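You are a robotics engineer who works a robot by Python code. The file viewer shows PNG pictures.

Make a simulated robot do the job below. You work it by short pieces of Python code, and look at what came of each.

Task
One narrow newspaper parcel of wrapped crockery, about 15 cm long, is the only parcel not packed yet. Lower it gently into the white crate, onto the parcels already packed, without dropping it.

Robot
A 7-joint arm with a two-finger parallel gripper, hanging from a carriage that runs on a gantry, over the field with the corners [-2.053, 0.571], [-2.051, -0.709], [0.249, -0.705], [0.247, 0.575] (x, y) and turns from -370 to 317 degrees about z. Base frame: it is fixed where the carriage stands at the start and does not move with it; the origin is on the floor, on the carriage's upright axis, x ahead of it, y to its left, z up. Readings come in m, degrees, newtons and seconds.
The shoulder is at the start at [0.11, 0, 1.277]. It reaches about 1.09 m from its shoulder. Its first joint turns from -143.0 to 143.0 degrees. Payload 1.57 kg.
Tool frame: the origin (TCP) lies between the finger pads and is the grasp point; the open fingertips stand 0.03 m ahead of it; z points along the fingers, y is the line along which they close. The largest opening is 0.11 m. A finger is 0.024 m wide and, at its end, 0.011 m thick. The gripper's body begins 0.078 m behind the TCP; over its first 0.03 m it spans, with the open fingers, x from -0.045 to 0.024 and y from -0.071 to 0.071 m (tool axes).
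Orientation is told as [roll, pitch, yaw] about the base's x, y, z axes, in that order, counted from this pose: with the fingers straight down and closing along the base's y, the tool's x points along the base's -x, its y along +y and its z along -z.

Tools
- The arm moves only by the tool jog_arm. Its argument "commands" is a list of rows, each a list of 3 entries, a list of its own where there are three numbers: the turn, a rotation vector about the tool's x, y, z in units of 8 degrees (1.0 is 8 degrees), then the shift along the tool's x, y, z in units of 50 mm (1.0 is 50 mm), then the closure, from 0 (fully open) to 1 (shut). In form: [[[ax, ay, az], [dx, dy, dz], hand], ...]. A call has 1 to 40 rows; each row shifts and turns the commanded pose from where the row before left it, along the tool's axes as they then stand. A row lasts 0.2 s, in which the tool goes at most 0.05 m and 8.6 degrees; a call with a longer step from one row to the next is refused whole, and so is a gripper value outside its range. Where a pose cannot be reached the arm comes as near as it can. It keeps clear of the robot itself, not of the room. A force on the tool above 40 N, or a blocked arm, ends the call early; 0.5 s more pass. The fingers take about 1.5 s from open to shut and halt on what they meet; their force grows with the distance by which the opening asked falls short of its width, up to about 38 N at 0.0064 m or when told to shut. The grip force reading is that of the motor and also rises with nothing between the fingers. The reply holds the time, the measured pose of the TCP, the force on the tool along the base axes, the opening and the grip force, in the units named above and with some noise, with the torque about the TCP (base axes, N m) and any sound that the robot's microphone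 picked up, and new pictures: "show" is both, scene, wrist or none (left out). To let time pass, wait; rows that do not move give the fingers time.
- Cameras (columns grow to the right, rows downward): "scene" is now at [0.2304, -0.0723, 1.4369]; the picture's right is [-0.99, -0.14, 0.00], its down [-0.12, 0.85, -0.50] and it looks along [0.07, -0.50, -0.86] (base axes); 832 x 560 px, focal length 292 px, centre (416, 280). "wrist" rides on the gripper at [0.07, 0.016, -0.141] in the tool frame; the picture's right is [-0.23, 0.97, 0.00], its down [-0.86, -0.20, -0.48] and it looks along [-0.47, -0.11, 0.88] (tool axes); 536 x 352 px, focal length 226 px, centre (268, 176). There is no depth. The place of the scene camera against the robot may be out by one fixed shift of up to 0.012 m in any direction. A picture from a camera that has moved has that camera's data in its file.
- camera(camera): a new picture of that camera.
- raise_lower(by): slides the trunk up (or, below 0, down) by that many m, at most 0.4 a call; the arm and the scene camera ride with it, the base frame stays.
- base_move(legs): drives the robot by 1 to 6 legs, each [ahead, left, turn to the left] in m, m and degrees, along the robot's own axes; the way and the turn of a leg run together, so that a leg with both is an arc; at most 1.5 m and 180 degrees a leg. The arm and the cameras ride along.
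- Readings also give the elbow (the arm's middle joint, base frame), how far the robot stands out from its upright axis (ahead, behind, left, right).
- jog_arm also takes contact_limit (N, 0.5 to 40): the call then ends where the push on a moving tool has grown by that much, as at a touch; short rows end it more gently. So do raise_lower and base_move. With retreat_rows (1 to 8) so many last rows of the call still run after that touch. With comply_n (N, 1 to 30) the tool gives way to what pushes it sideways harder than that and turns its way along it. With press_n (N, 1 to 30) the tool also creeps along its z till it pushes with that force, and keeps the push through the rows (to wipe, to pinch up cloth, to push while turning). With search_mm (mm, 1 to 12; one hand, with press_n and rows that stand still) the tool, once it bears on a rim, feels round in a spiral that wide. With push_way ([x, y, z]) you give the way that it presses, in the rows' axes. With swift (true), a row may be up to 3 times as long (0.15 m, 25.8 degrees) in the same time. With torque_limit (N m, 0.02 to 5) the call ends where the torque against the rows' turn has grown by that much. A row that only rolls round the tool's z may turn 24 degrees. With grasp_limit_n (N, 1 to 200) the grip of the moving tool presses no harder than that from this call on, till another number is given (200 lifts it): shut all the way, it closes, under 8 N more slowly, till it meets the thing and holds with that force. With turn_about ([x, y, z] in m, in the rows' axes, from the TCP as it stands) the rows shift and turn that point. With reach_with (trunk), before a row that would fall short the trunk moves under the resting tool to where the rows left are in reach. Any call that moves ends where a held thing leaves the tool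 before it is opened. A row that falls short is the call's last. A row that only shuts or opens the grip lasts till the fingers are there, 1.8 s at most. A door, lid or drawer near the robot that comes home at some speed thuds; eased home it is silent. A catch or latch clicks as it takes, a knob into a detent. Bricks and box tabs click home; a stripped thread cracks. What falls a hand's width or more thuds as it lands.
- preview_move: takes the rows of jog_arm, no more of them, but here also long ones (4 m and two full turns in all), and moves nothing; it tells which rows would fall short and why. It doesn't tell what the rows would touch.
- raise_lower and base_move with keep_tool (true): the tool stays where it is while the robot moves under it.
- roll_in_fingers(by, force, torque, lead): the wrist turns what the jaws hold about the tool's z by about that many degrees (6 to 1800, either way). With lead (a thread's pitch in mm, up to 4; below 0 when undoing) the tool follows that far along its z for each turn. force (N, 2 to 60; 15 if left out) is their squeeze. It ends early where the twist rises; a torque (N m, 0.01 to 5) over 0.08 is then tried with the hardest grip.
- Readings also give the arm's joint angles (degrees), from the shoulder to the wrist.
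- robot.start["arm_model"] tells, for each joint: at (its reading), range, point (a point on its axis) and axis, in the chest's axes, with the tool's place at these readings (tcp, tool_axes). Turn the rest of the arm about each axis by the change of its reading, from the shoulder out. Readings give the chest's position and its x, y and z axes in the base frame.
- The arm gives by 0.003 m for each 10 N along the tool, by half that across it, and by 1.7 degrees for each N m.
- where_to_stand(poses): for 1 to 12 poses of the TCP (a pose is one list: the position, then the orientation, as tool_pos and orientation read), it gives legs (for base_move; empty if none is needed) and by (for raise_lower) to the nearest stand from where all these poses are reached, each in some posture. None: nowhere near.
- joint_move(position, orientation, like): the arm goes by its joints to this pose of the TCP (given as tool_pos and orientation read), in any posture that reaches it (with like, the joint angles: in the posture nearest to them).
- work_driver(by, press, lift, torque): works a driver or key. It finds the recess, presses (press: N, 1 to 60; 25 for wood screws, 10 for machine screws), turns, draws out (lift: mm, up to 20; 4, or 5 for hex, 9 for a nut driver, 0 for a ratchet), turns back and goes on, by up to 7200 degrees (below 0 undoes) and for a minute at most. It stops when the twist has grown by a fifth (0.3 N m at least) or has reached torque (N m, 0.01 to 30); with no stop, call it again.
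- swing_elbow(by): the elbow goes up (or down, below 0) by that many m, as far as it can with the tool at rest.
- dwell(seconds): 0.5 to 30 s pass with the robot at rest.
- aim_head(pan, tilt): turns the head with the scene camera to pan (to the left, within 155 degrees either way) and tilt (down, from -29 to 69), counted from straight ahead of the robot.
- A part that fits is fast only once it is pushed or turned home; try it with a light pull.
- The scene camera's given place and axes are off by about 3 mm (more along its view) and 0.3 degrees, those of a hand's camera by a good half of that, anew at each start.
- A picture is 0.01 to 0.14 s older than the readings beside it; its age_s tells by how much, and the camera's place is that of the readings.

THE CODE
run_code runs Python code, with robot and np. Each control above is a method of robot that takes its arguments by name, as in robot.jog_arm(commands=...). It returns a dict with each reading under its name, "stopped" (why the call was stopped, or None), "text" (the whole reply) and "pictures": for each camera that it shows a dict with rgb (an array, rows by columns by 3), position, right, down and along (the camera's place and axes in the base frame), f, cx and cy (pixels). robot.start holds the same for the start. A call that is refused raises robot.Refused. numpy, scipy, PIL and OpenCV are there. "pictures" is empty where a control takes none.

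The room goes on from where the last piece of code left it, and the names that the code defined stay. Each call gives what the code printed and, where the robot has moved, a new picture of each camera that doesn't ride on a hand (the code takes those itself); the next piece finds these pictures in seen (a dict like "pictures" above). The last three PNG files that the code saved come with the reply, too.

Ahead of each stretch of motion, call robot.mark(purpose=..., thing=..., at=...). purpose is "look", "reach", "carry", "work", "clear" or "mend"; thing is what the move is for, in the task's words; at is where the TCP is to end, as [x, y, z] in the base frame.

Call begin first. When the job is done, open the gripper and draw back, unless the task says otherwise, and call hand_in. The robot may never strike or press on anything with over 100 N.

Request:
begin()

```text
The code runs in /workdir/runs/start0.
time: 0.0
tool_pos: [0.2212, -0.4283, 0.7195]
orientation: [-0.1, -0.1, 0.1]
force: [-0.7, 0.4, 0.4]
torque: [-0.01, 0.0, 0.02]
width: 0.1098
grasp_force: 0.2
joint angles: [60.9, 7.4, 34.9, 27.8, 79.5, -39.3, -38.3]
elbow: [0.0528, -0.2973, 0.9598]
trunk travel left (down, up): [-0.131, 0.464]
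robot x, y, heading: [0.0016, -0.003, 0.1]
stands out: [0.323, 0.14, 0.103, 0.499]
chest position: [0.0001, -0.0008, 1.193]
chest axes: [[1.0, 0.0, 0.0], [0.0, 1.0, 0.0], [0.0, 0.0, 1.0]]
head pan, tilt: [-81.9, 59.7]
at 0 s; pictures: scene
```

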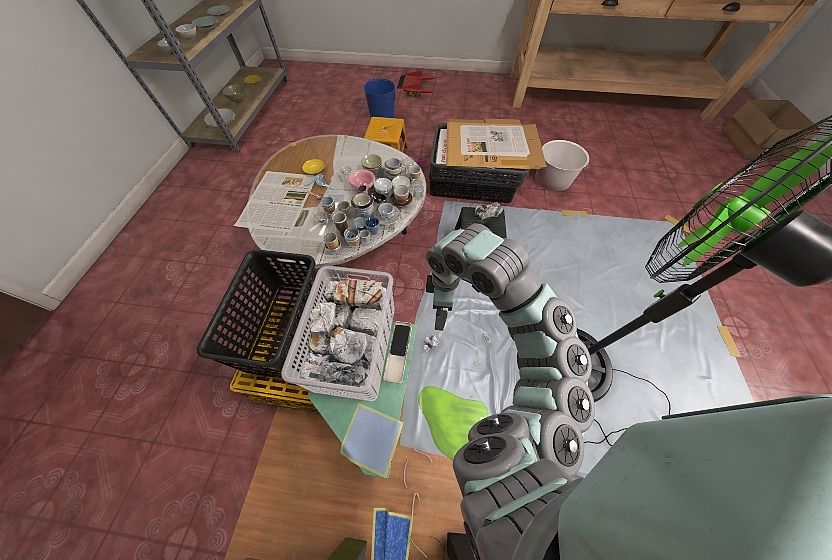

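```python
from PIL import Image
import cv2
print(robot.start.keys())
print(robot.start['arm_model'])
s=robot.camera(camera='scene'); w=robot.camera(camera='wrist')
print(s['text'])
ps=s['pictures']['scene']; pw=w['pictures']['wrist']
for p in (ps,pw):
    print({k:v for k,v in p.items() if k!='rgb'})
def crop(p,box,sc,name):
    im=Image.fromarray(np.asarray(p['rgb']).astype('uint8')).crop(box)
    im=im.resize((int(im.width*sc),int(im.height*sc)),Image.LANCZOS); im.save(name)
crop(ps,(400,150,560,290),6,'a.png')
crop(ps,(260,240,460,420),5,'b.png')
crop(pw,(0,0,536,352),2,'c.png')
```

```text
dict_keys(['stopped', 'text', 'time', 'tool_pos', 'orientation', 'force', 'torque', 'width', 'grasp_force', 'joint angles', 'elbow', 'trunk travel left (down, up)', 'robot x, y, heading', 'stands out', 'chest position', 'chest axes', 'head pan, tilt', 'pictures', 'arm_model'])
{'at': [60.86, 7.43, 34.86, 27.81, 79.46, -39.34, -38.27], 'range': [[-141.0, 141.0], [-24.0, 37.0], [-36.0, 36.0], [-17.0, 37.0], [-164.0, 164.0], [-39.0, 39.0], [-172.0, 172.0]], 'point': [[0.11, 0.0, 0.085], [0.1222, -0.0219, -0.1276], [0.1116, -0.0793, -0.2373], [0.0525, -0.2951, -0.2344], [0.0977, -0.3307, -0.2038], [0.2214, -0.428, -0.2393], [0.2214, -0.428, -0.2993]], 'axis': [[0.0, 0.0, -1.0], [-2.6204, -1.4607, 0.0], [-0.9011, 1.6165, -0.7582], [-1.9034, 0.5674, 3.4721], [0.6938, -0.5461, 0.4696], [-1.8555, -2.3573, 0.0], [-0.0003, 0.0002, -1.0]], 'slides': [False, False, False, False, False, False, False], 'tcp': [0.2213, -0.428, -0.4723], 'tool_axes': [[-1.0, -0.0011, 0.0003], [-0.0011, 1.0, 0.0002], [-0.0003, 0.0002, -1.0]]}
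taken
{'position': array([ 0.2304, -0.0723,  1.4369]), 'right': array([-0.9899, -0.1415,  0.    ]), 'down': array([-0.1221,  0.8548, -0.5044]), 'along': array([ 0.0714, -0.4994, -0.8635]), 'f': 292.3, 'cx': 416.0, 'cy': 280.0, 'age_s': 0.02}
{'position': array([ 0.1513, -0.4127,  0.8613]), 'right': array([ 0.2271,  0.9739, -0.0011]), 'down': array([ 0.8556, -0.199 ,  0.4779]), 'along': array([ 0.4652, -0.1095, -0.8784]), 'f': 226.3, 'cx': 268.0, 'cy': 176.0, 'age_s': 0.03}
at 0 s; pictures: a.png, b.png, c.png
```

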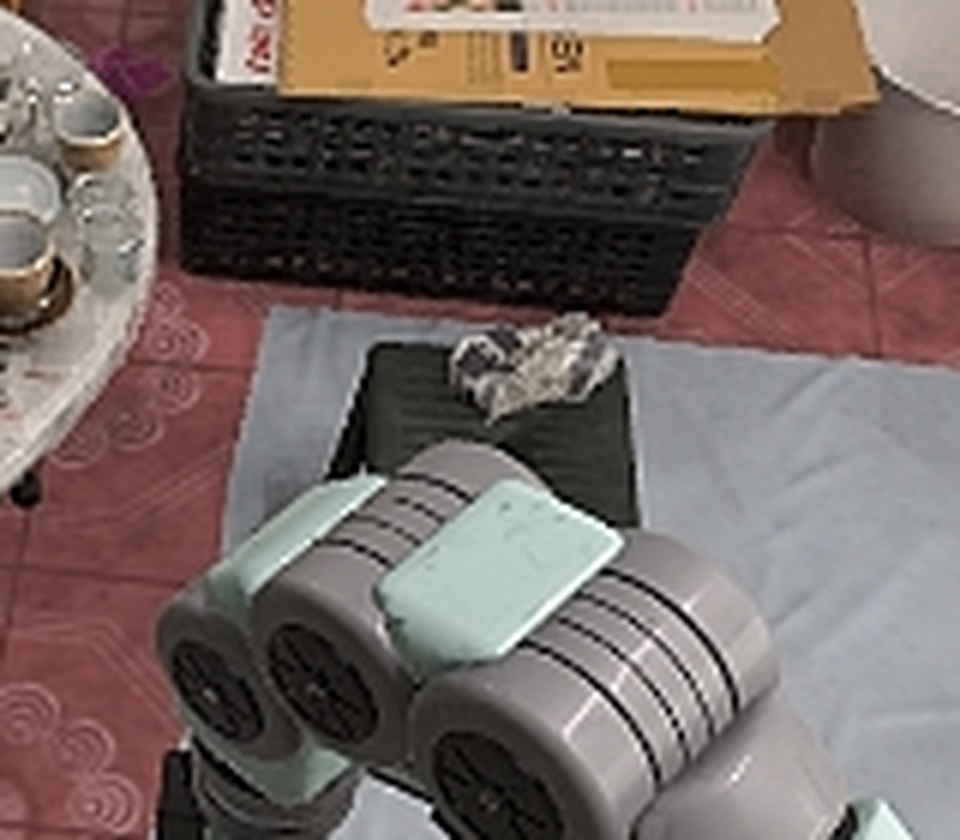

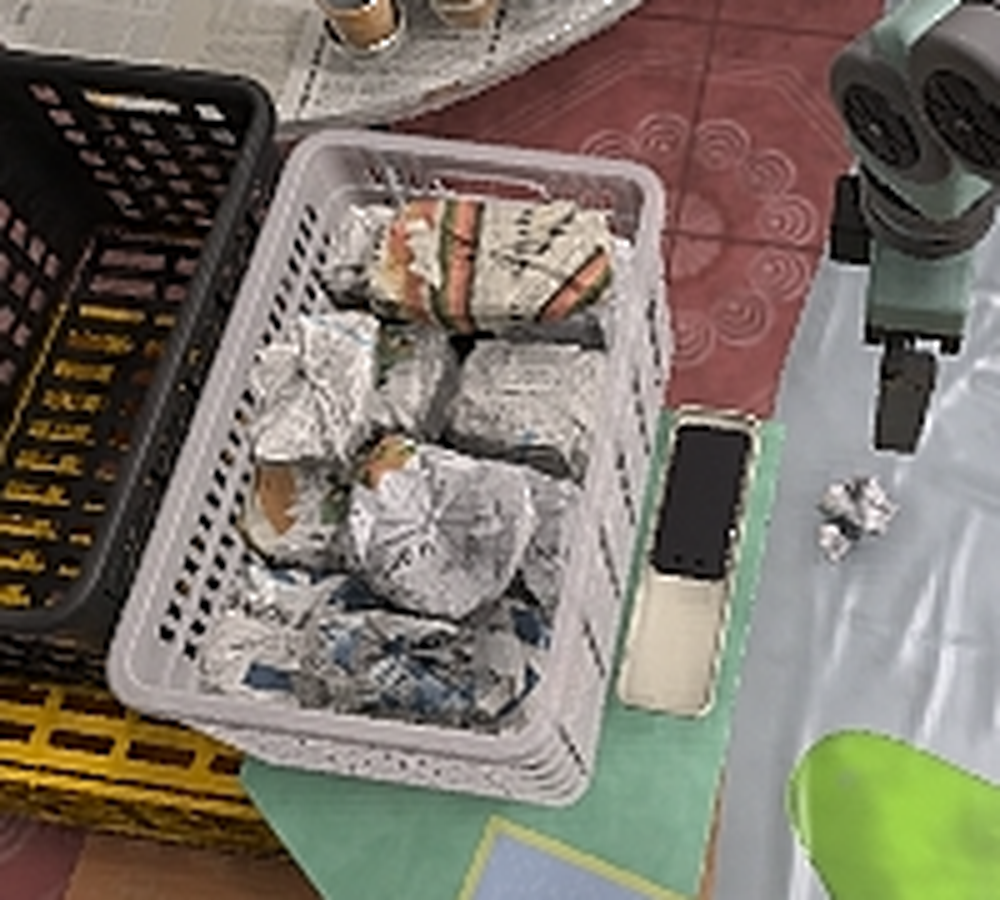

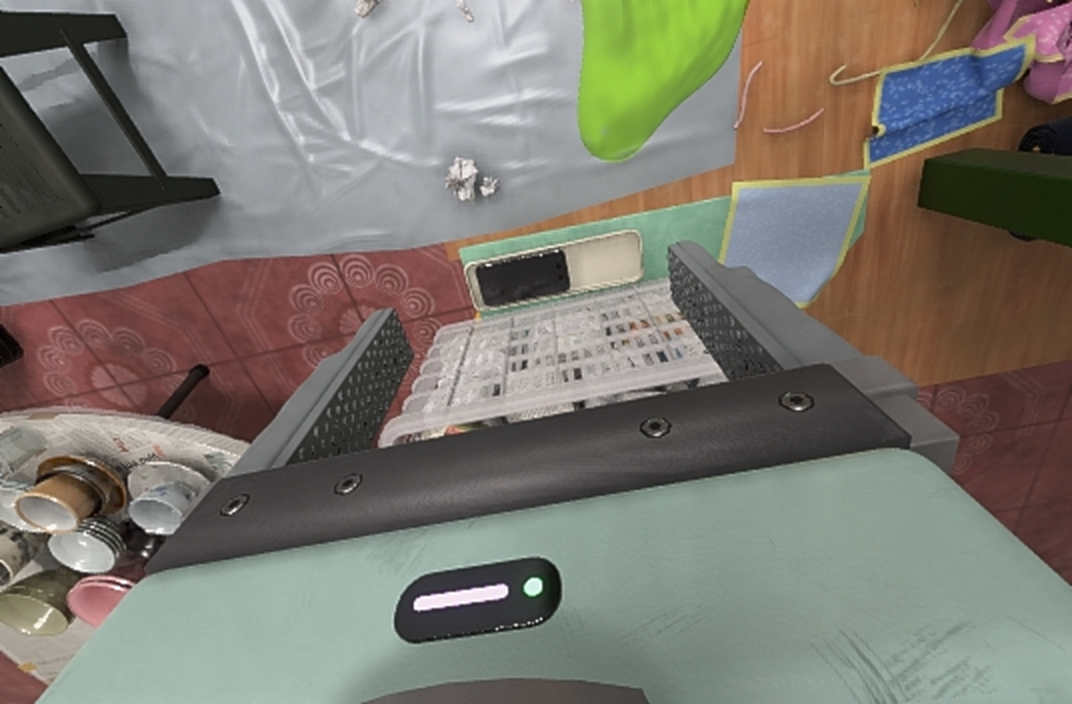

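```python
def ray(p,u,v):
    d=np.array(p['along'])+np.array(p['right'])*(u-p['cx'])/p['f']+np.array(p['down'])*(v-p['cy'])/p['f']
    return np.array(p['position']),d/np.linalg.norm(d)
def atz(p,u,v,z):
    o,d=ray(p,u,v); return o+d*(z-o[2])/d[2]
def tri(obs):
    A=np.zeros((3,3));b=np.zeros(3)
    for p,u,v in obs:
        o,d=ray(p,u,v);M=np.eye(3)-np.outer(d,d);A+=M;b+=M@o
    X=np.linalg.solve(A,b)
    res=[np.linalg.norm(np.cross(X-ray(p,u,v)[0],ray(p,u,v)[1])) for p,u,v in obs]
    return X.round(4),np.round(res,4)
def proj(p,X):
    d=np.array(X)-np.array(p['position']);z=d@np.array(p['along'])
    return np.stack([p['cx']+p['f']*(d@np.array(p['right']))/z,p['cy']+p['f']*(d@np.array(p['down']))/z],-1)
ps0,pw0=ps,pw
print('paper ball',tri([(ps,260+862/5,240+507/5),(pw,231,89)]))
print('phone',tri([(ps,260+705/5,240+497/5),(pw,261,139)]))
print('crate corner',tri([(ps,260+652/5,240+172/5),(pw,193,213)]))
for z in (0.2,0.25,0.3,0.35): print(z,atz(ps,489,211,z),atz(ps,475,211,z),atz(ps,503,208,z))
for z in (0.25,0.3):
    print([atz(ps,260+u/5,240+v/5,z).round(3) for u,v in [(305,125),(668,162),(570,770),(100,700)]])
print('stool foot',atz(pw,108,94,0),atz(pw,62,13,0))
print('fan base',atz(ps,580,365,0))
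crop(ps,(416,60,832,460),3,'a.png')
crop(ps,(180,100,620,500),3,'b.png')
```

```text
paper ball (array([ 0.2236, -0.5627,  0.0031]), array([0.0093, 0.0093]))
phone (array([ 0.358 , -0.4786,  0.2227]), array([0.0077, 0.0077]))
crate corner (array([ 0.4124, -0.6426,  0.4676]), array([0.001, 0.001]))
0.2 [-0.01384275 -1.29605704  0.2       ] [ 0.06493438 -1.28479635  0.2       ] [-0.09278517 -1.33064538  0.2       ]
0.25 [-0.00396957 -1.24658833  0.25      ] [ 0.0716231  -1.23578283  0.25      ] [-0.07972085 -1.27977848  0.25      ]
0.3 [ 0.00590361 -1.19711962  0.3       ] [ 0.07831182 -1.18676932  0.3       ] [-0.06665653 -1.22891158  0.3       ]
0.35 [ 0.01577679 -1.1476509   0.35      ] [ 0.08500055 -1.1377558   0.35      ] [-0.05359221 -1.17804468  0.35      ]
[array([ 0.796, -0.777,  0.25 ]), array([ 0.44 , -0.785,  0.25 ]), array([ 0.416, -0.235,  0.25 ]), array([ 0.792, -0.234,  0.25 ])]
[array([ 0.772, -0.747,  0.3  ]), array([ 0.432, -0.755,  0.3  ]), array([ 0.408, -0.229,  0.3  ]), array([ 0.768, -0.227,  0.3  ])]
stool foot [ 0.14687951 -1.00775105  0.        ] [-0.10096714 -1.01389376  0.        ]
fan base [-0.50855836 -0.54200901  0.        ]
at 0 s; pictures: a.png, b.png
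```

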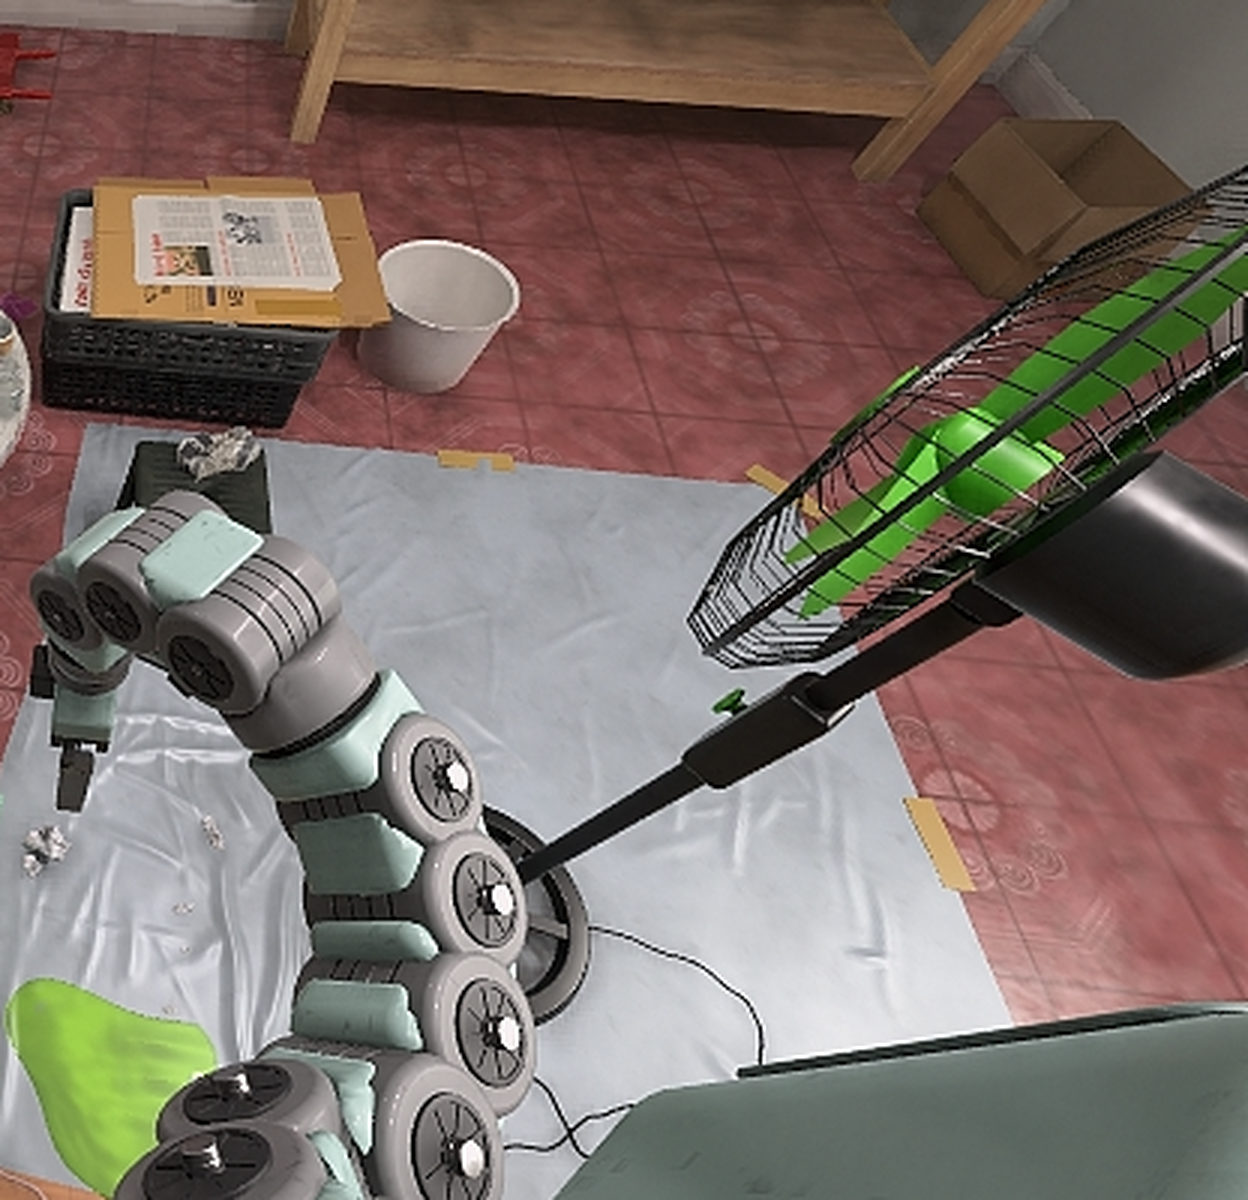

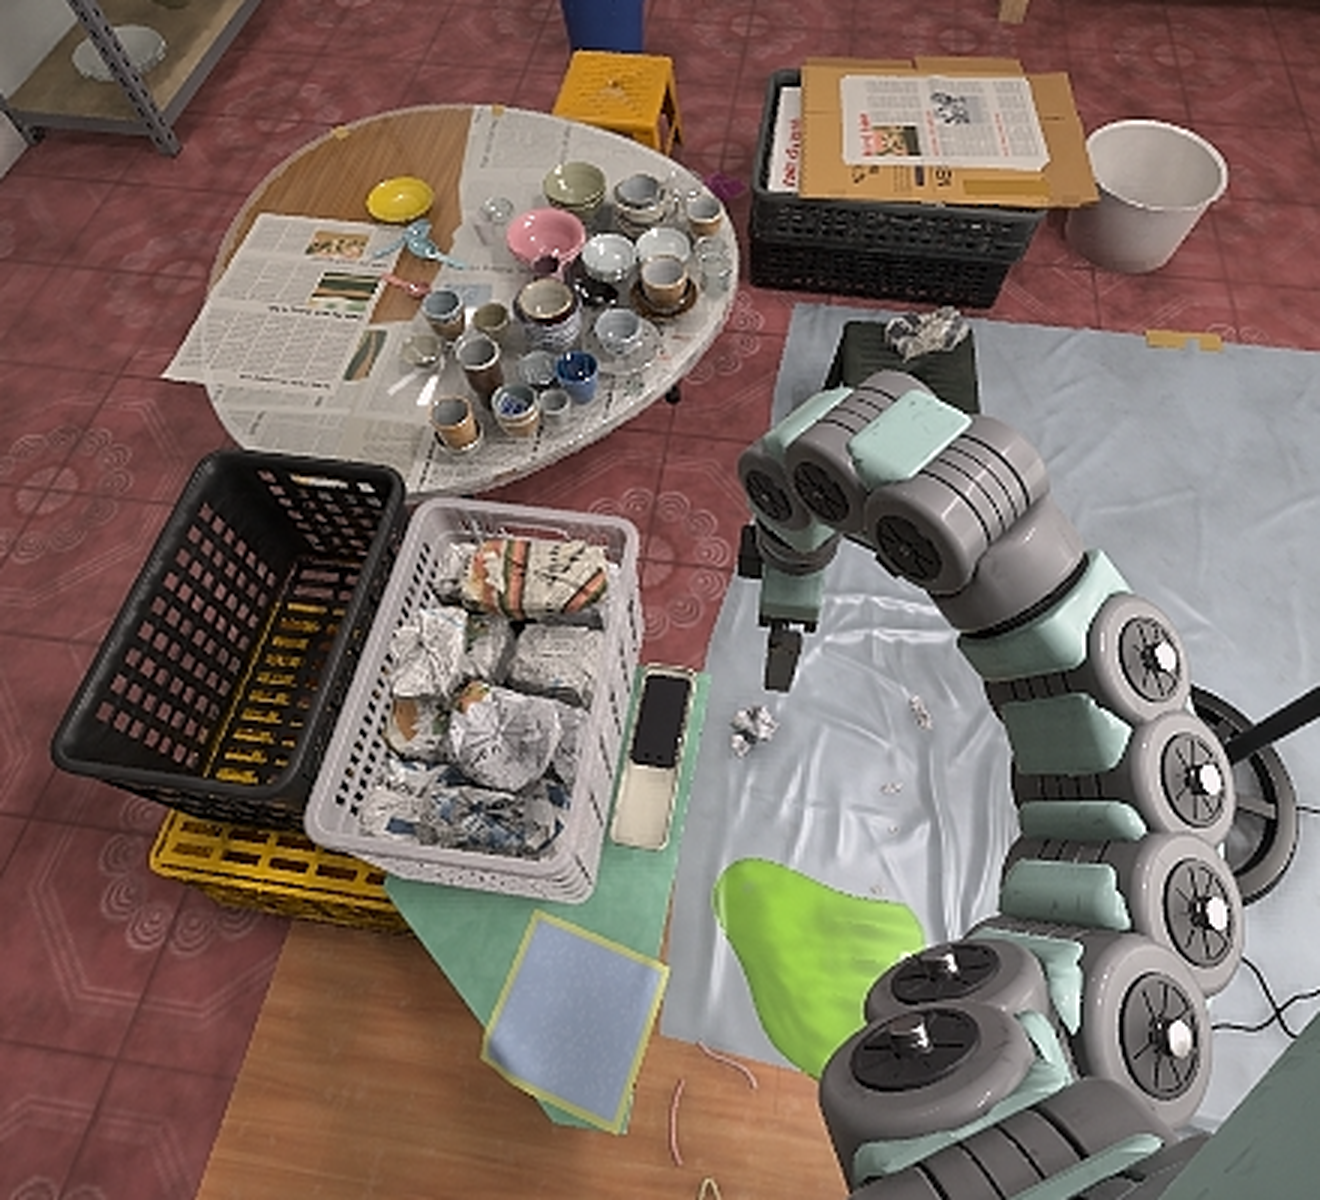

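```python
for poses in ([[0,-1.22,0.27,0,0,18],[0,-1.22,0.45,0,0,18]],
              [[0,-1.22,0.27,0,0,18],[0,-1.22,0.45,0,0,18],[0.53,-0.45,0.62,0,0,0],[0.53,-0.45,0.40,0,0,0]],
              [[0,-1.22,0.27,0,0,18],[0,-1.22,0.45,0,0,18],[0.53,-0.45,0.62,0,0,90],[0.53,-0.45,0.40,0,0,90]],
              [[0.53,-0.45,0.62,0,0,0],[0.53,-0.45,0.40,0,0,0]]):
    r=robot.where_to_stand(poses=poses); print(r['text'])
print([atz(ps,260+u/5,240+v/5,0.468).round(3) for u,v in [(305,125),(668,162),(570,770),(100,700)]])
```

```text
legs: [[-0.0754, -0.7026, 0.0], [0.0, 0.0, -60.0]]
by: -0.1
legs: [[0.0746, -0.7024, 0.0], [0.0, 0.0, -60.0]]
by: -0.1
legs: [[0.0746, -0.7024, 0.0], [0.0, 0.0, -60.0]]
by: -0.1
legs: [[0.15, -0.15, 0.0]]
by: -0.1
[array([ 0.692, -0.648,  0.468]), array([ 0.402, -0.654,  0.468]), array([ 0.382, -0.205,  0.468]), array([ 0.689, -0.204,  0.468])]
at 0 s; pictures: scene
```

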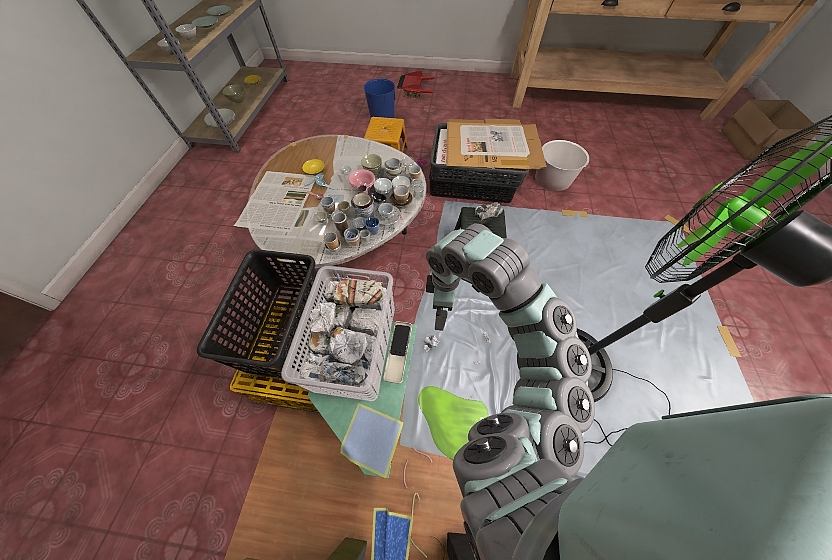

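```python
from scipy.spatial.transform import Rotation as Rot, Slerp
R0=np.diag([-1.,1,-1])
def Rof(o): return Rot.from_euler('xyz',o,degrees=True).as_matrix()@R0
def rows_from(p,R,poses,hands):
    rows=[];p=np.array(p,float)
    for (q,Q),h in zip(poses,hands):
        rv=Rot.from_matrix(R.T@Q).as_rotvec(degrees=True)/8
        d=R.T@(np.array(q)-p)/0.05
        rows.append([rv.tolist(),d.tolist(),float(h)]);p=np.array(q,float);R=Q
    return rows
def line(p,R,q,Q,n,ease=True):
    sl=Slerp([0,1],Rot.from_matrix([R,Q]));out=[]
    for i in range(1,n+1):
        t=i/n
        if ease: t=0.5-0.5*np.cos(np.pi*t)
        out.append((np.array(p)*(1-t)+np.array(q)*t,sl(min(t,1)).as_matrix()))
    return out
st=robot.start
p0=np.array(st['tool_pos']);Rr=Rof(st['orientation'])
for bx,by,th in [(0.06,-0.70,-35),(0.10,-0.70,-45),(0.075,-0.70,-60)]:
    Z=Rot.from_euler('z',-th,degrees=True).as_matrix()
    def rel(P): return Z@(np.array(P)-[bx,by,0])+[0,0,0.12]
    a=(rel([0,-1.23,0.42]),Z@Rof([0,0,20])); b=(rel([0,-1.23,0.26]),a[1])
    poses=line(p0,Rr,*a,14)+line(*a,*b,6)
    r=robot.preview_move(commands=rows_from(p0,Rr,poses,[0]*len(poses)))
    print(bx,by,th,r['text'])
```

```text
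0.06 -0.7 -35 every row is in reach
0.1 -0.7 -45 every row is in reach
0.075 -0.7 -60 every row is in reach
at 0 s; pictures: scene
```

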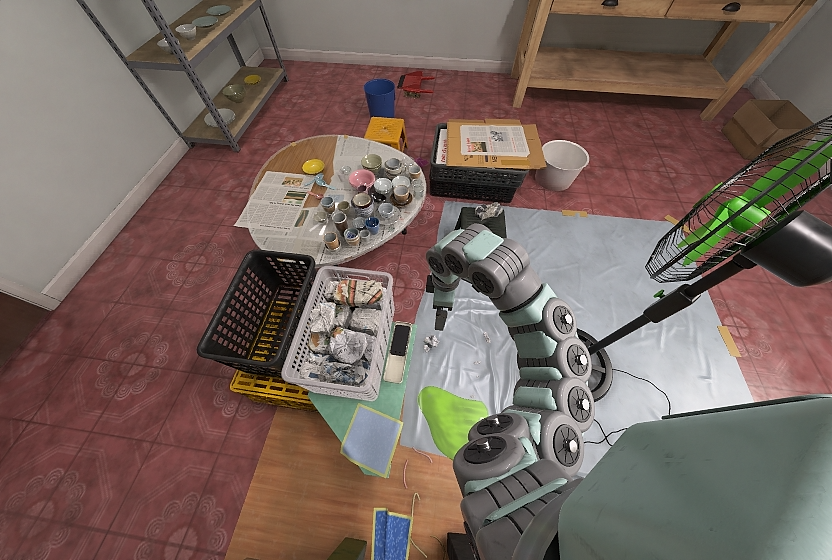

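```python
def avg(cam,n=6):
    P=[robot.camera(camera=cam)['pictures'][cam] for _ in range(n)]
    p=dict(P[-1]);p['rgb']=np.mean([np.asarray(q['rgb'],float) for q in P],0).round().astype('uint8')
    for k in ('position','right','down','along'): p[k]=np.mean([q[k] for q in P],0)
    return p
ps0=avg('scene');pw0=avg('wrist',3)
def leg(cur,x,y,h):
    th=np.radians(h-cur[2]);c=np.radians(cur[2])
    d=np.array([[np.cos(c),np.sin(c)],[-np.sin(c),np.cos(c)]])@np.array([x-cur[0],y-cur[1]])
    V=np.eye(2) if abs(th)<1e-6 else np.array([[np.sin(th),-(1-np.cos(th))],[1-np.cos(th),np.sin(th)]])/th
    a=np.linalg.solve(V,d);return [float(a[0]),float(a[1]),float(h-cur[2])]
L=leg(st['robot x, y, heading'],0.07,-0.695,-37);print(L)
robot.mark(purpose='reach',thing='newspaper parcel',at=[0.0,-1.17,0.72])
r=robot.base_move(legs=[L]);print(r['text'])
ps1=avg('scene');pw1=avg('wrist',3)
u,v=proj(ps1,[0,-1.22,0.28]);print(u,v)
crop(ps1,(int(u)-70,int(v)-60,int(u)+70,int(v)+60),7,'a.png');crop(pw1,(0,0,536,352),2,'b.png')
```

```text
[0.2889071171347482, -0.6460110812240125, -37.1]
time: 3.9
tool_pos: [-0.0206, -1.1604, 0.7202]
orientation: [0.1, 0.0, -37.7]
force: [-0.3, 0.6, -0.1]
torque: [-0.01, 0.03, 0.02]
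width: 0.1098
grasp_force: 0.1
joint angles: [60.8, 7.4, 34.9, 27.8, 79.5, -39.3, -38.3]
elbow: [-0.0742, -0.9524, 0.9566]
trunk travel left (down, up): [-0.131, 0.464]
robot x, y, heading: [0.0641, -0.6863, -37.5]
stands out: [0.323, 0.14, 0.104, 0.499]
chest position: [0.0651, -0.6866, 1.1925]
chest axes: [[0.7918, -0.6107, -0.0001], [0.6107, 0.7918, 0.0003], [-0.0001, -0.0003, 1.0]]
head pan, tilt: [-81.9, 59.7]
418.9064403371485 339.58860271205236
at 4 s; pictures: scene, a.png, b.png
```

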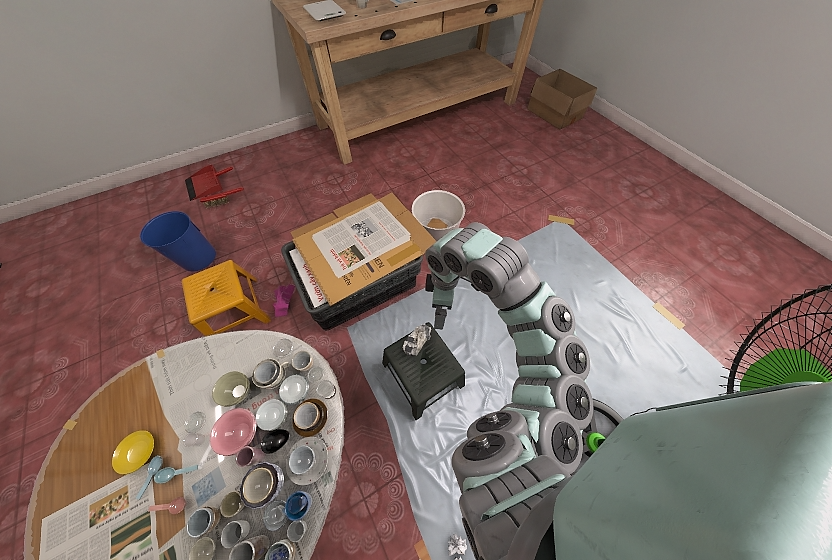

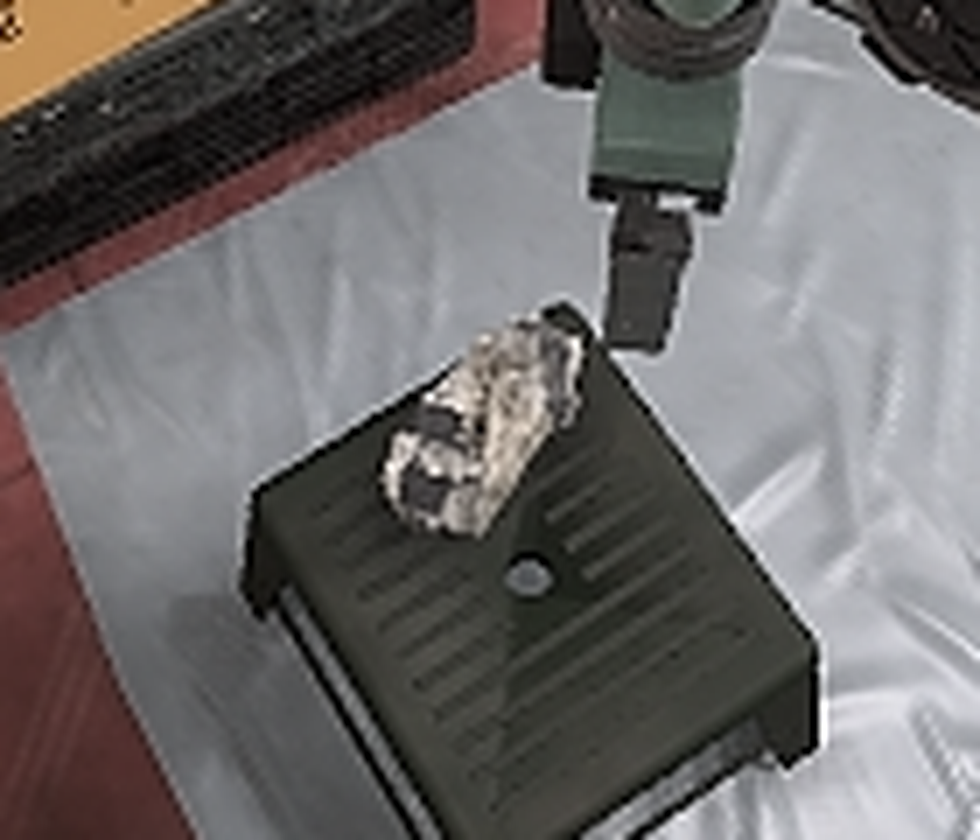

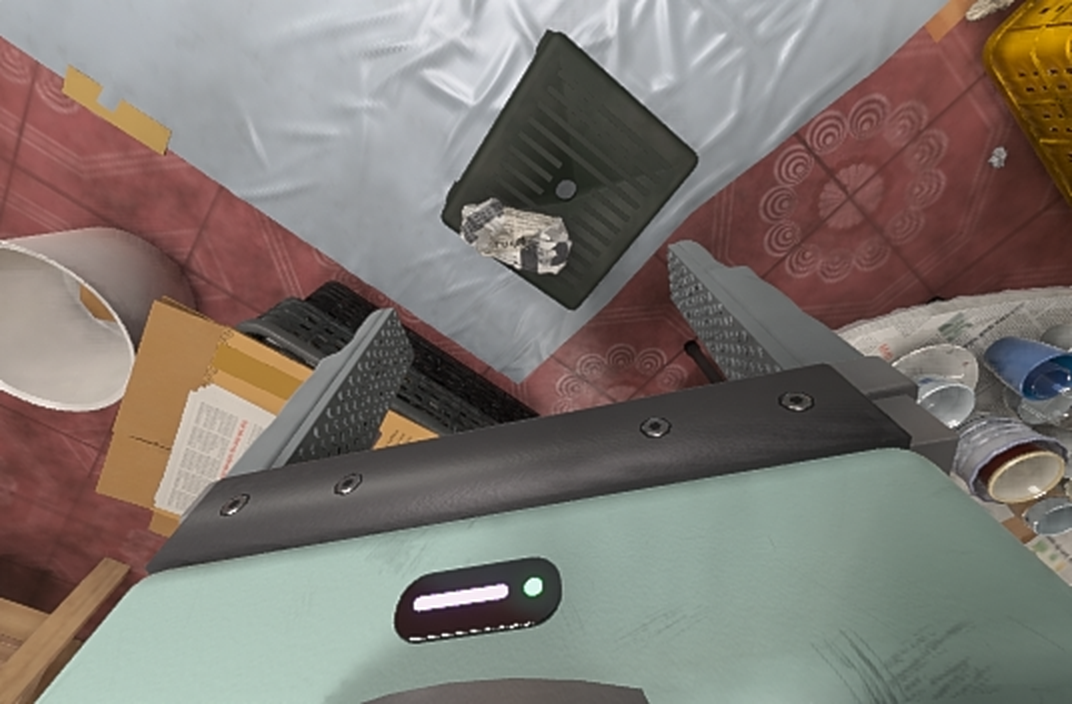

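```python
def S1(u,v): return (ps1,348+u/7,279+v/7)
def S0(u,v): return (ps0,400+u/6,150+v/6)
def W1(u,v): return (pw1,u/2,v/2)
print('hole',tri([S1(527,575),W1(566,189)]))
print('corner',tri([S1(255,495),W1(572,308),S0(370,343)]),tri([S1(255,495),S0(370,343)]))
print('corner2',tri([S1(817,650),W1(556,32)]))
print('dark patch',tri([S1(425,490),W1(560,256),S0(478,355)]),tri([S1(425,490),S0(478,355)]))
print('dark patch2',tri([S1(555,360),W1(487,213),S0(595,355)]))
def ortho(p,z,x0,x1,y0,y1,res=0.0005):
    xs=np.arange(x0,x1,res);ys=np.arange(y1,y0,-res)
    X,Y=np.meshgrid(xs,ys);P=np.stack([X,Y,np.zeros_like(X)+z],-1)
    uv=proj(p,P).astype('float32')-0.5
    return cv2.remap(np.asarray(p['rgb']),uv[...,0],uv[...,1],cv2.INTER_CUBIC)
def grid(im,x0,x1,y0,y1,res=0.0005,step=0.05):
    im=im.copy()
    for x in np.arange(np.ceil(x0/step)*step,x1,step):
        c=int(round((x-x0)/res));cv2.line(im,(c,0),(c,im.shape[0]),(0,255,255),1);cv2.putText(im,'%.2f'%x,(c+2,12),0,0.4,(255,255,0),1)
    for y in np.arange(np.ceil(y0/step)*step,y1,step):
        c=int(round((y1-y)/res));cv2.line(im,(0,c),(im.shape[1],c),(0,255,255),1);cv2.putText(im,'%.2f'%y,(2,c-2),0,0.4,(255,255,0),1)
    return im
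B=(-0.13,0.15,-1.36,-1.08)
Image.fromarray(np.hstack([grid(ortho(p,0.28,*B),*B) for p in (pw1,ps1,ps0)])).save('a.png')
crop(pw1,(210,70,320,160),8,'b.png')
```

```text
hole (array([ 0.0234, -1.1503,  0.2315]), array([0.005, 0.005]))
corner (array([ 0.1422, -1.2717,  0.2327]), array([0.0057, 0.0053, 0.002 ])) (array([ 0.142 , -1.2648,  0.2391]), array([0.0026, 0.0026]))
corner2 (array([-0.0994, -1.0297,  0.2284]), array([0.005, 0.005]))
dark patch (array([ 0.058 , -1.2075,  0.2982]), array([0.0062, 0.0091, 0.0043])) (array([ 0.0567, -1.1996,  0.3035]), array([0.0015, 0.0015]))
dark patch2 (array([-0.0456, -1.2323,  0.2892]), array([0.0028, 0.0062, 0.0049]))
at 4 s; pictures: a.png, b.png
```

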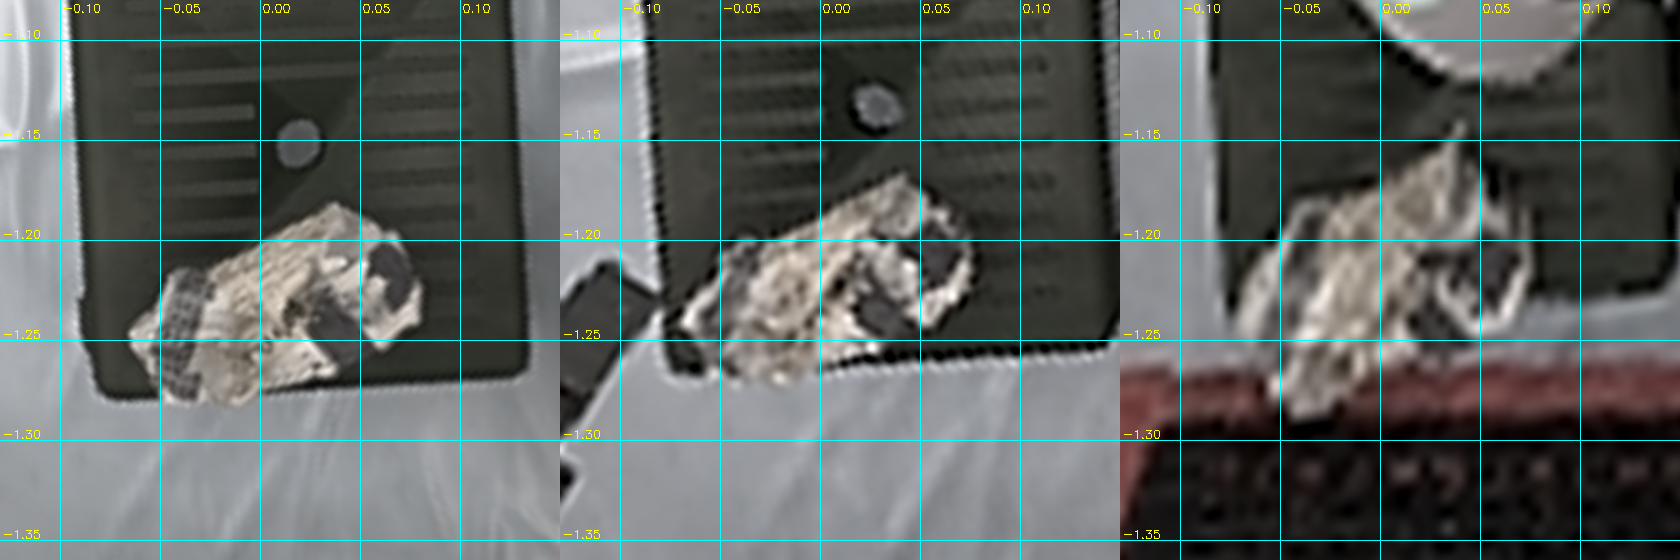

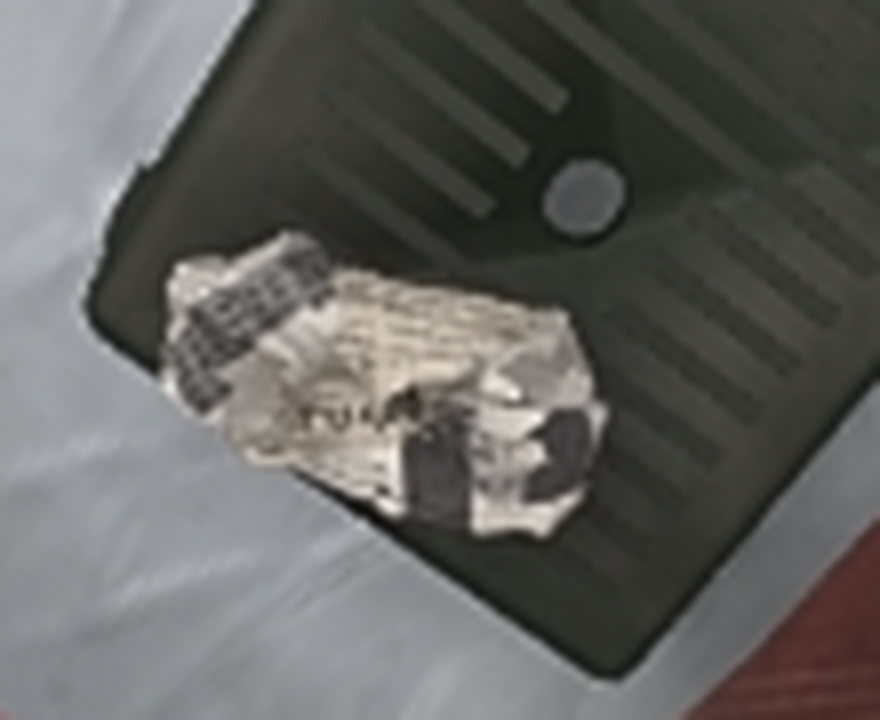

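```python
print('cardboard',tri([(ps0,446.5,166),(ps1,329.5,305)]))
robot.mark(purpose='reach',thing='newspaper parcel',at=[0.007,-1.235,0.375])
r=robot.raise_lower(by=-0.12);print(r['tool_pos'],r['stopped'],r['trunk travel left (down, up)'])
pw2=avg('wrist',2)
p=np.array(r['tool_pos']);R=Rof(r['orientation'])
a=(np.array([0.007,-1.235,0.375]),Rof([0,0,24]))
poses=line(p,R,*a,13)
pv=robot.preview_move(commands=rows_from(p,R,poses+line(*a,[0.007,-1.235,0.272],a[1],5),[0]*18));print(pv['text'])
if 'every row' in pv['text']:
    r=robot.jog_arm(commands=rows_from(p,R,poses,[0]*13));print(r['text'])
    pw3=avg('wrist',3);ps3=avg('scene',3)
    crop(pw3,(0,0,536,352),2,'a.png')
    Image.fromarray(np.hstack([grid(ortho(q,0.275,*B),*B) for q in (pw2,pw3)])).save('b.png')
```

```text
cardboard (array([ 0.2601, -1.5514,  0.2735]), array([0.0023, 0.0023]))
[-0.0212, -1.1615, 0.6012] None [-0.011, 0.584]
every row is in reach
time: 8.9
tool_pos: [0.0082, -1.2339, 0.3728]
orientation: [0.0, 0.0, 24.2]
force: [-0.3, -0.4, 0.6]
torque: [0.0, 0.0, 0.02]
width: 0.1098
grasp_force: 0.1
joint angles: [29.6, 8.0, 24.5, 11.4, 43.9, -27.6, -123.4]
elbow: [0.0419, -1.0324, 0.717]
joints allow a turn about the tool's z of: [320.0, -50.0]
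trunk travel left (down, up): [-0.011, 0.584]
robot x, y, heading: [0.0641, -0.6866, -37.5]
stands out: [0.357, 0.14, 0.103, 0.547]
chest position: [0.0665, -0.6863, 1.0729]
chest axes: [[0.7918, -0.6108, 0.0], [0.6108, 0.7918, 0.0], [0.0, 0.0, 1.0]]
head pan, tilt: [-81.9, 59.7]
at 9 s; pictures: scene, a.png, b.png
```

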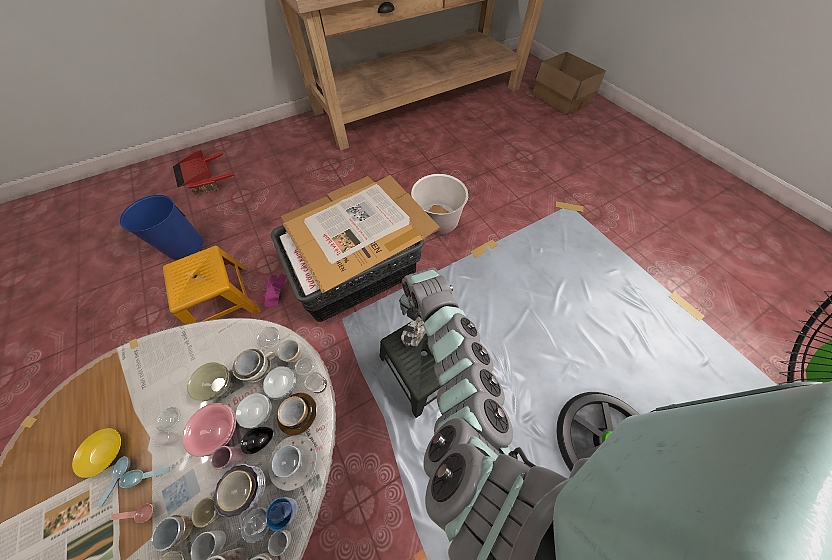

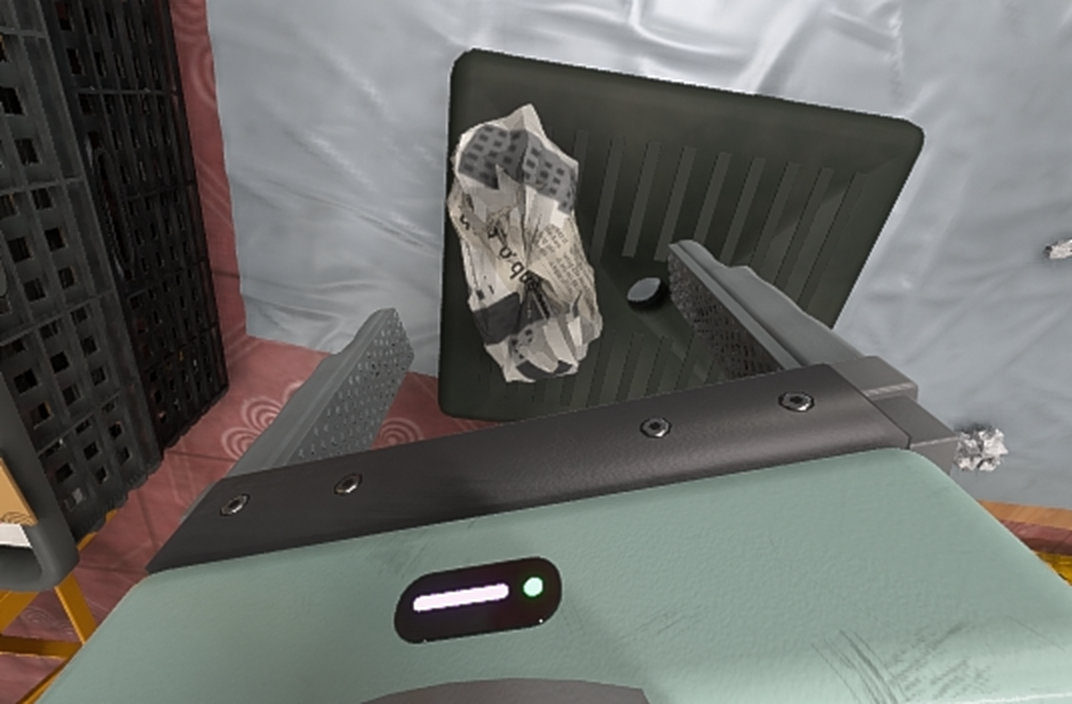

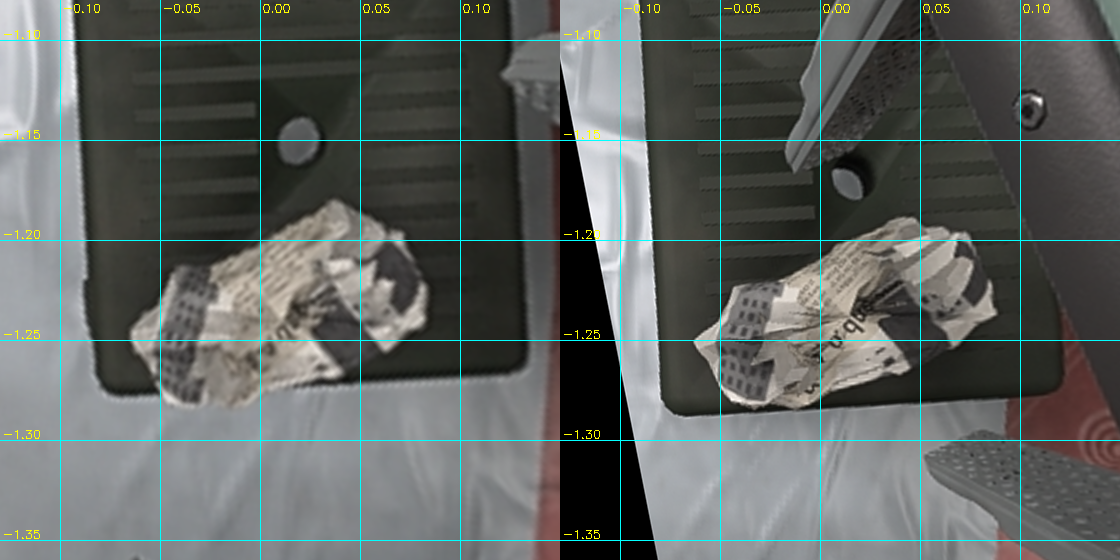

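```python
def O(p,c,r_,z=0.275):
    X=[B[0]+c*0.0005,B[3]-r_*0.0005,z];u,v=proj(p,X);return (p,u,v)
for n,a_,b_ in [('hole',(301,141),(290,178)),('slot end',(255,108),(254,143)),('slot end2',(255,181),(254,211)),('far corner',(526,370),(502,390)),('tip -x',(130,335),(134,344)),('tip +x',(425,322),(437,314)),('patch',(310,318),(318,318)),('patch corner',(208,266),(224,283)),('corner',(343,376),(350,370))]:
    print(n,tri([O(pw2,*a_),O(pw3,*b_)]))
# plane sweep on stool
def gray(im): return cv2.cvtColor(im,cv2.COLOR_RGB2GRAY).astype('float32')
for z in np.arange(0.215,0.26,0.005):
    b=(-0.075,-0.025,-1.2,-1.06)
    A=[gray(ortho(q,z,*b,res=0.001)) for q in (pw2,pw3)]
    A=[cv2.GaussianBlur(x,(0,0),1.5)-cv2.GaussianBlur(x,(0,0),8) for x in A]
    print(round(z,3),np.corrcoef(A[0].ravel(),A[1].ravel())[0,1].round(3))
```

```text
hole (array([ 0.0288, -1.1548,  0.2321]), array([0.0003, 0.0003]))
slot end (array([ 0.0042, -1.1367,  0.2391]), array([0.0019, 0.0019]))
slot end2 (array([ 0.004, -1.176,  0.24 ]), array([0.0018, 0.0018]))
far corner (array([ 0.1498, -1.2788,  0.2369]), array([0.0008, 0.0008]))
tip -x (array([-0.064 , -1.2523,  0.2594]), array([0.001, 0.001]))
tip +x (array([ 0.0783, -1.2372,  0.2901]), array([0.0007, 0.0007]))
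patch (array([ 0.0254, -1.2384,  0.2805]), array([0.0016, 0.0016]))
patch corner (array([-0.0198, -1.2184,  0.2589]), array([0.005, 0.005]))
corner (array([ 0.0388, -1.2638,  0.2879]), array([0.0004, 0.0004]))
0.215 -0.505
0.22 -0.525
0.225 -0.39
0.23 0.026
0.235 0.607
0.24 0.93
0.245 0.644
0.25 0.085
0.255 -0.318
0.26 -0.478
at 9 s; pictures: none, as the robot has not moved
```

```python
g=np.array([0.010,-1.236,0.278])
robot.mark(purpose='reach',thing='newspaper parcel',at=g.tolist())
p=np.array(r['tool_pos']);R=Rof(r['orientation']);G=Rof([0,0,23.5])
poses=line(p,R,g,G,7)+[(g,G)]
r=robot.jog_arm(commands=rows_from(p,R,poses,[0]*7+[1]),grasp_limit_n=22);print(r['text'])
pw4=avg('wrist',3);crop(pw4,(0,0,536,352),2,'a.png')
crop(ps0,(275,255,405,405),7,'b.png')
```

```text
time: 13.1
tool_pos: [0.0082, -1.2368, 0.2797]
orientation: [0.0, 0.1, 23.7]
force: [-0.8, 0.0, -0.4]
torque: [-0.05, 0.01, -0.03]
width: 0.0673
grasp_force: 21.9
joint angles: [56.6, 16.3, 6.3, 0.4, 10.5, -17.2, -134.1]
elbow: [0.0617, -1.095, 0.7056]
joints allow a turn about the tool's z of: [300.0, -40.0]
trunk travel left (down, up): [-0.011, 0.584]
robot x, y, heading: [0.0641, -0.6866, -37.5]
stands out: [0.353, 0.14, 0.105, 0.548]
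chest position: [0.0664, -0.6863, 1.0729]
chest axes: [[0.7918, -0.6108, 0.0], [0.6108, 0.7918, 0.0], [0.0, 0.0, 1.0]]
head pan, tilt: [-81.9, 59.7]
at 13 s; pictures: scene, a.png, b.png
```

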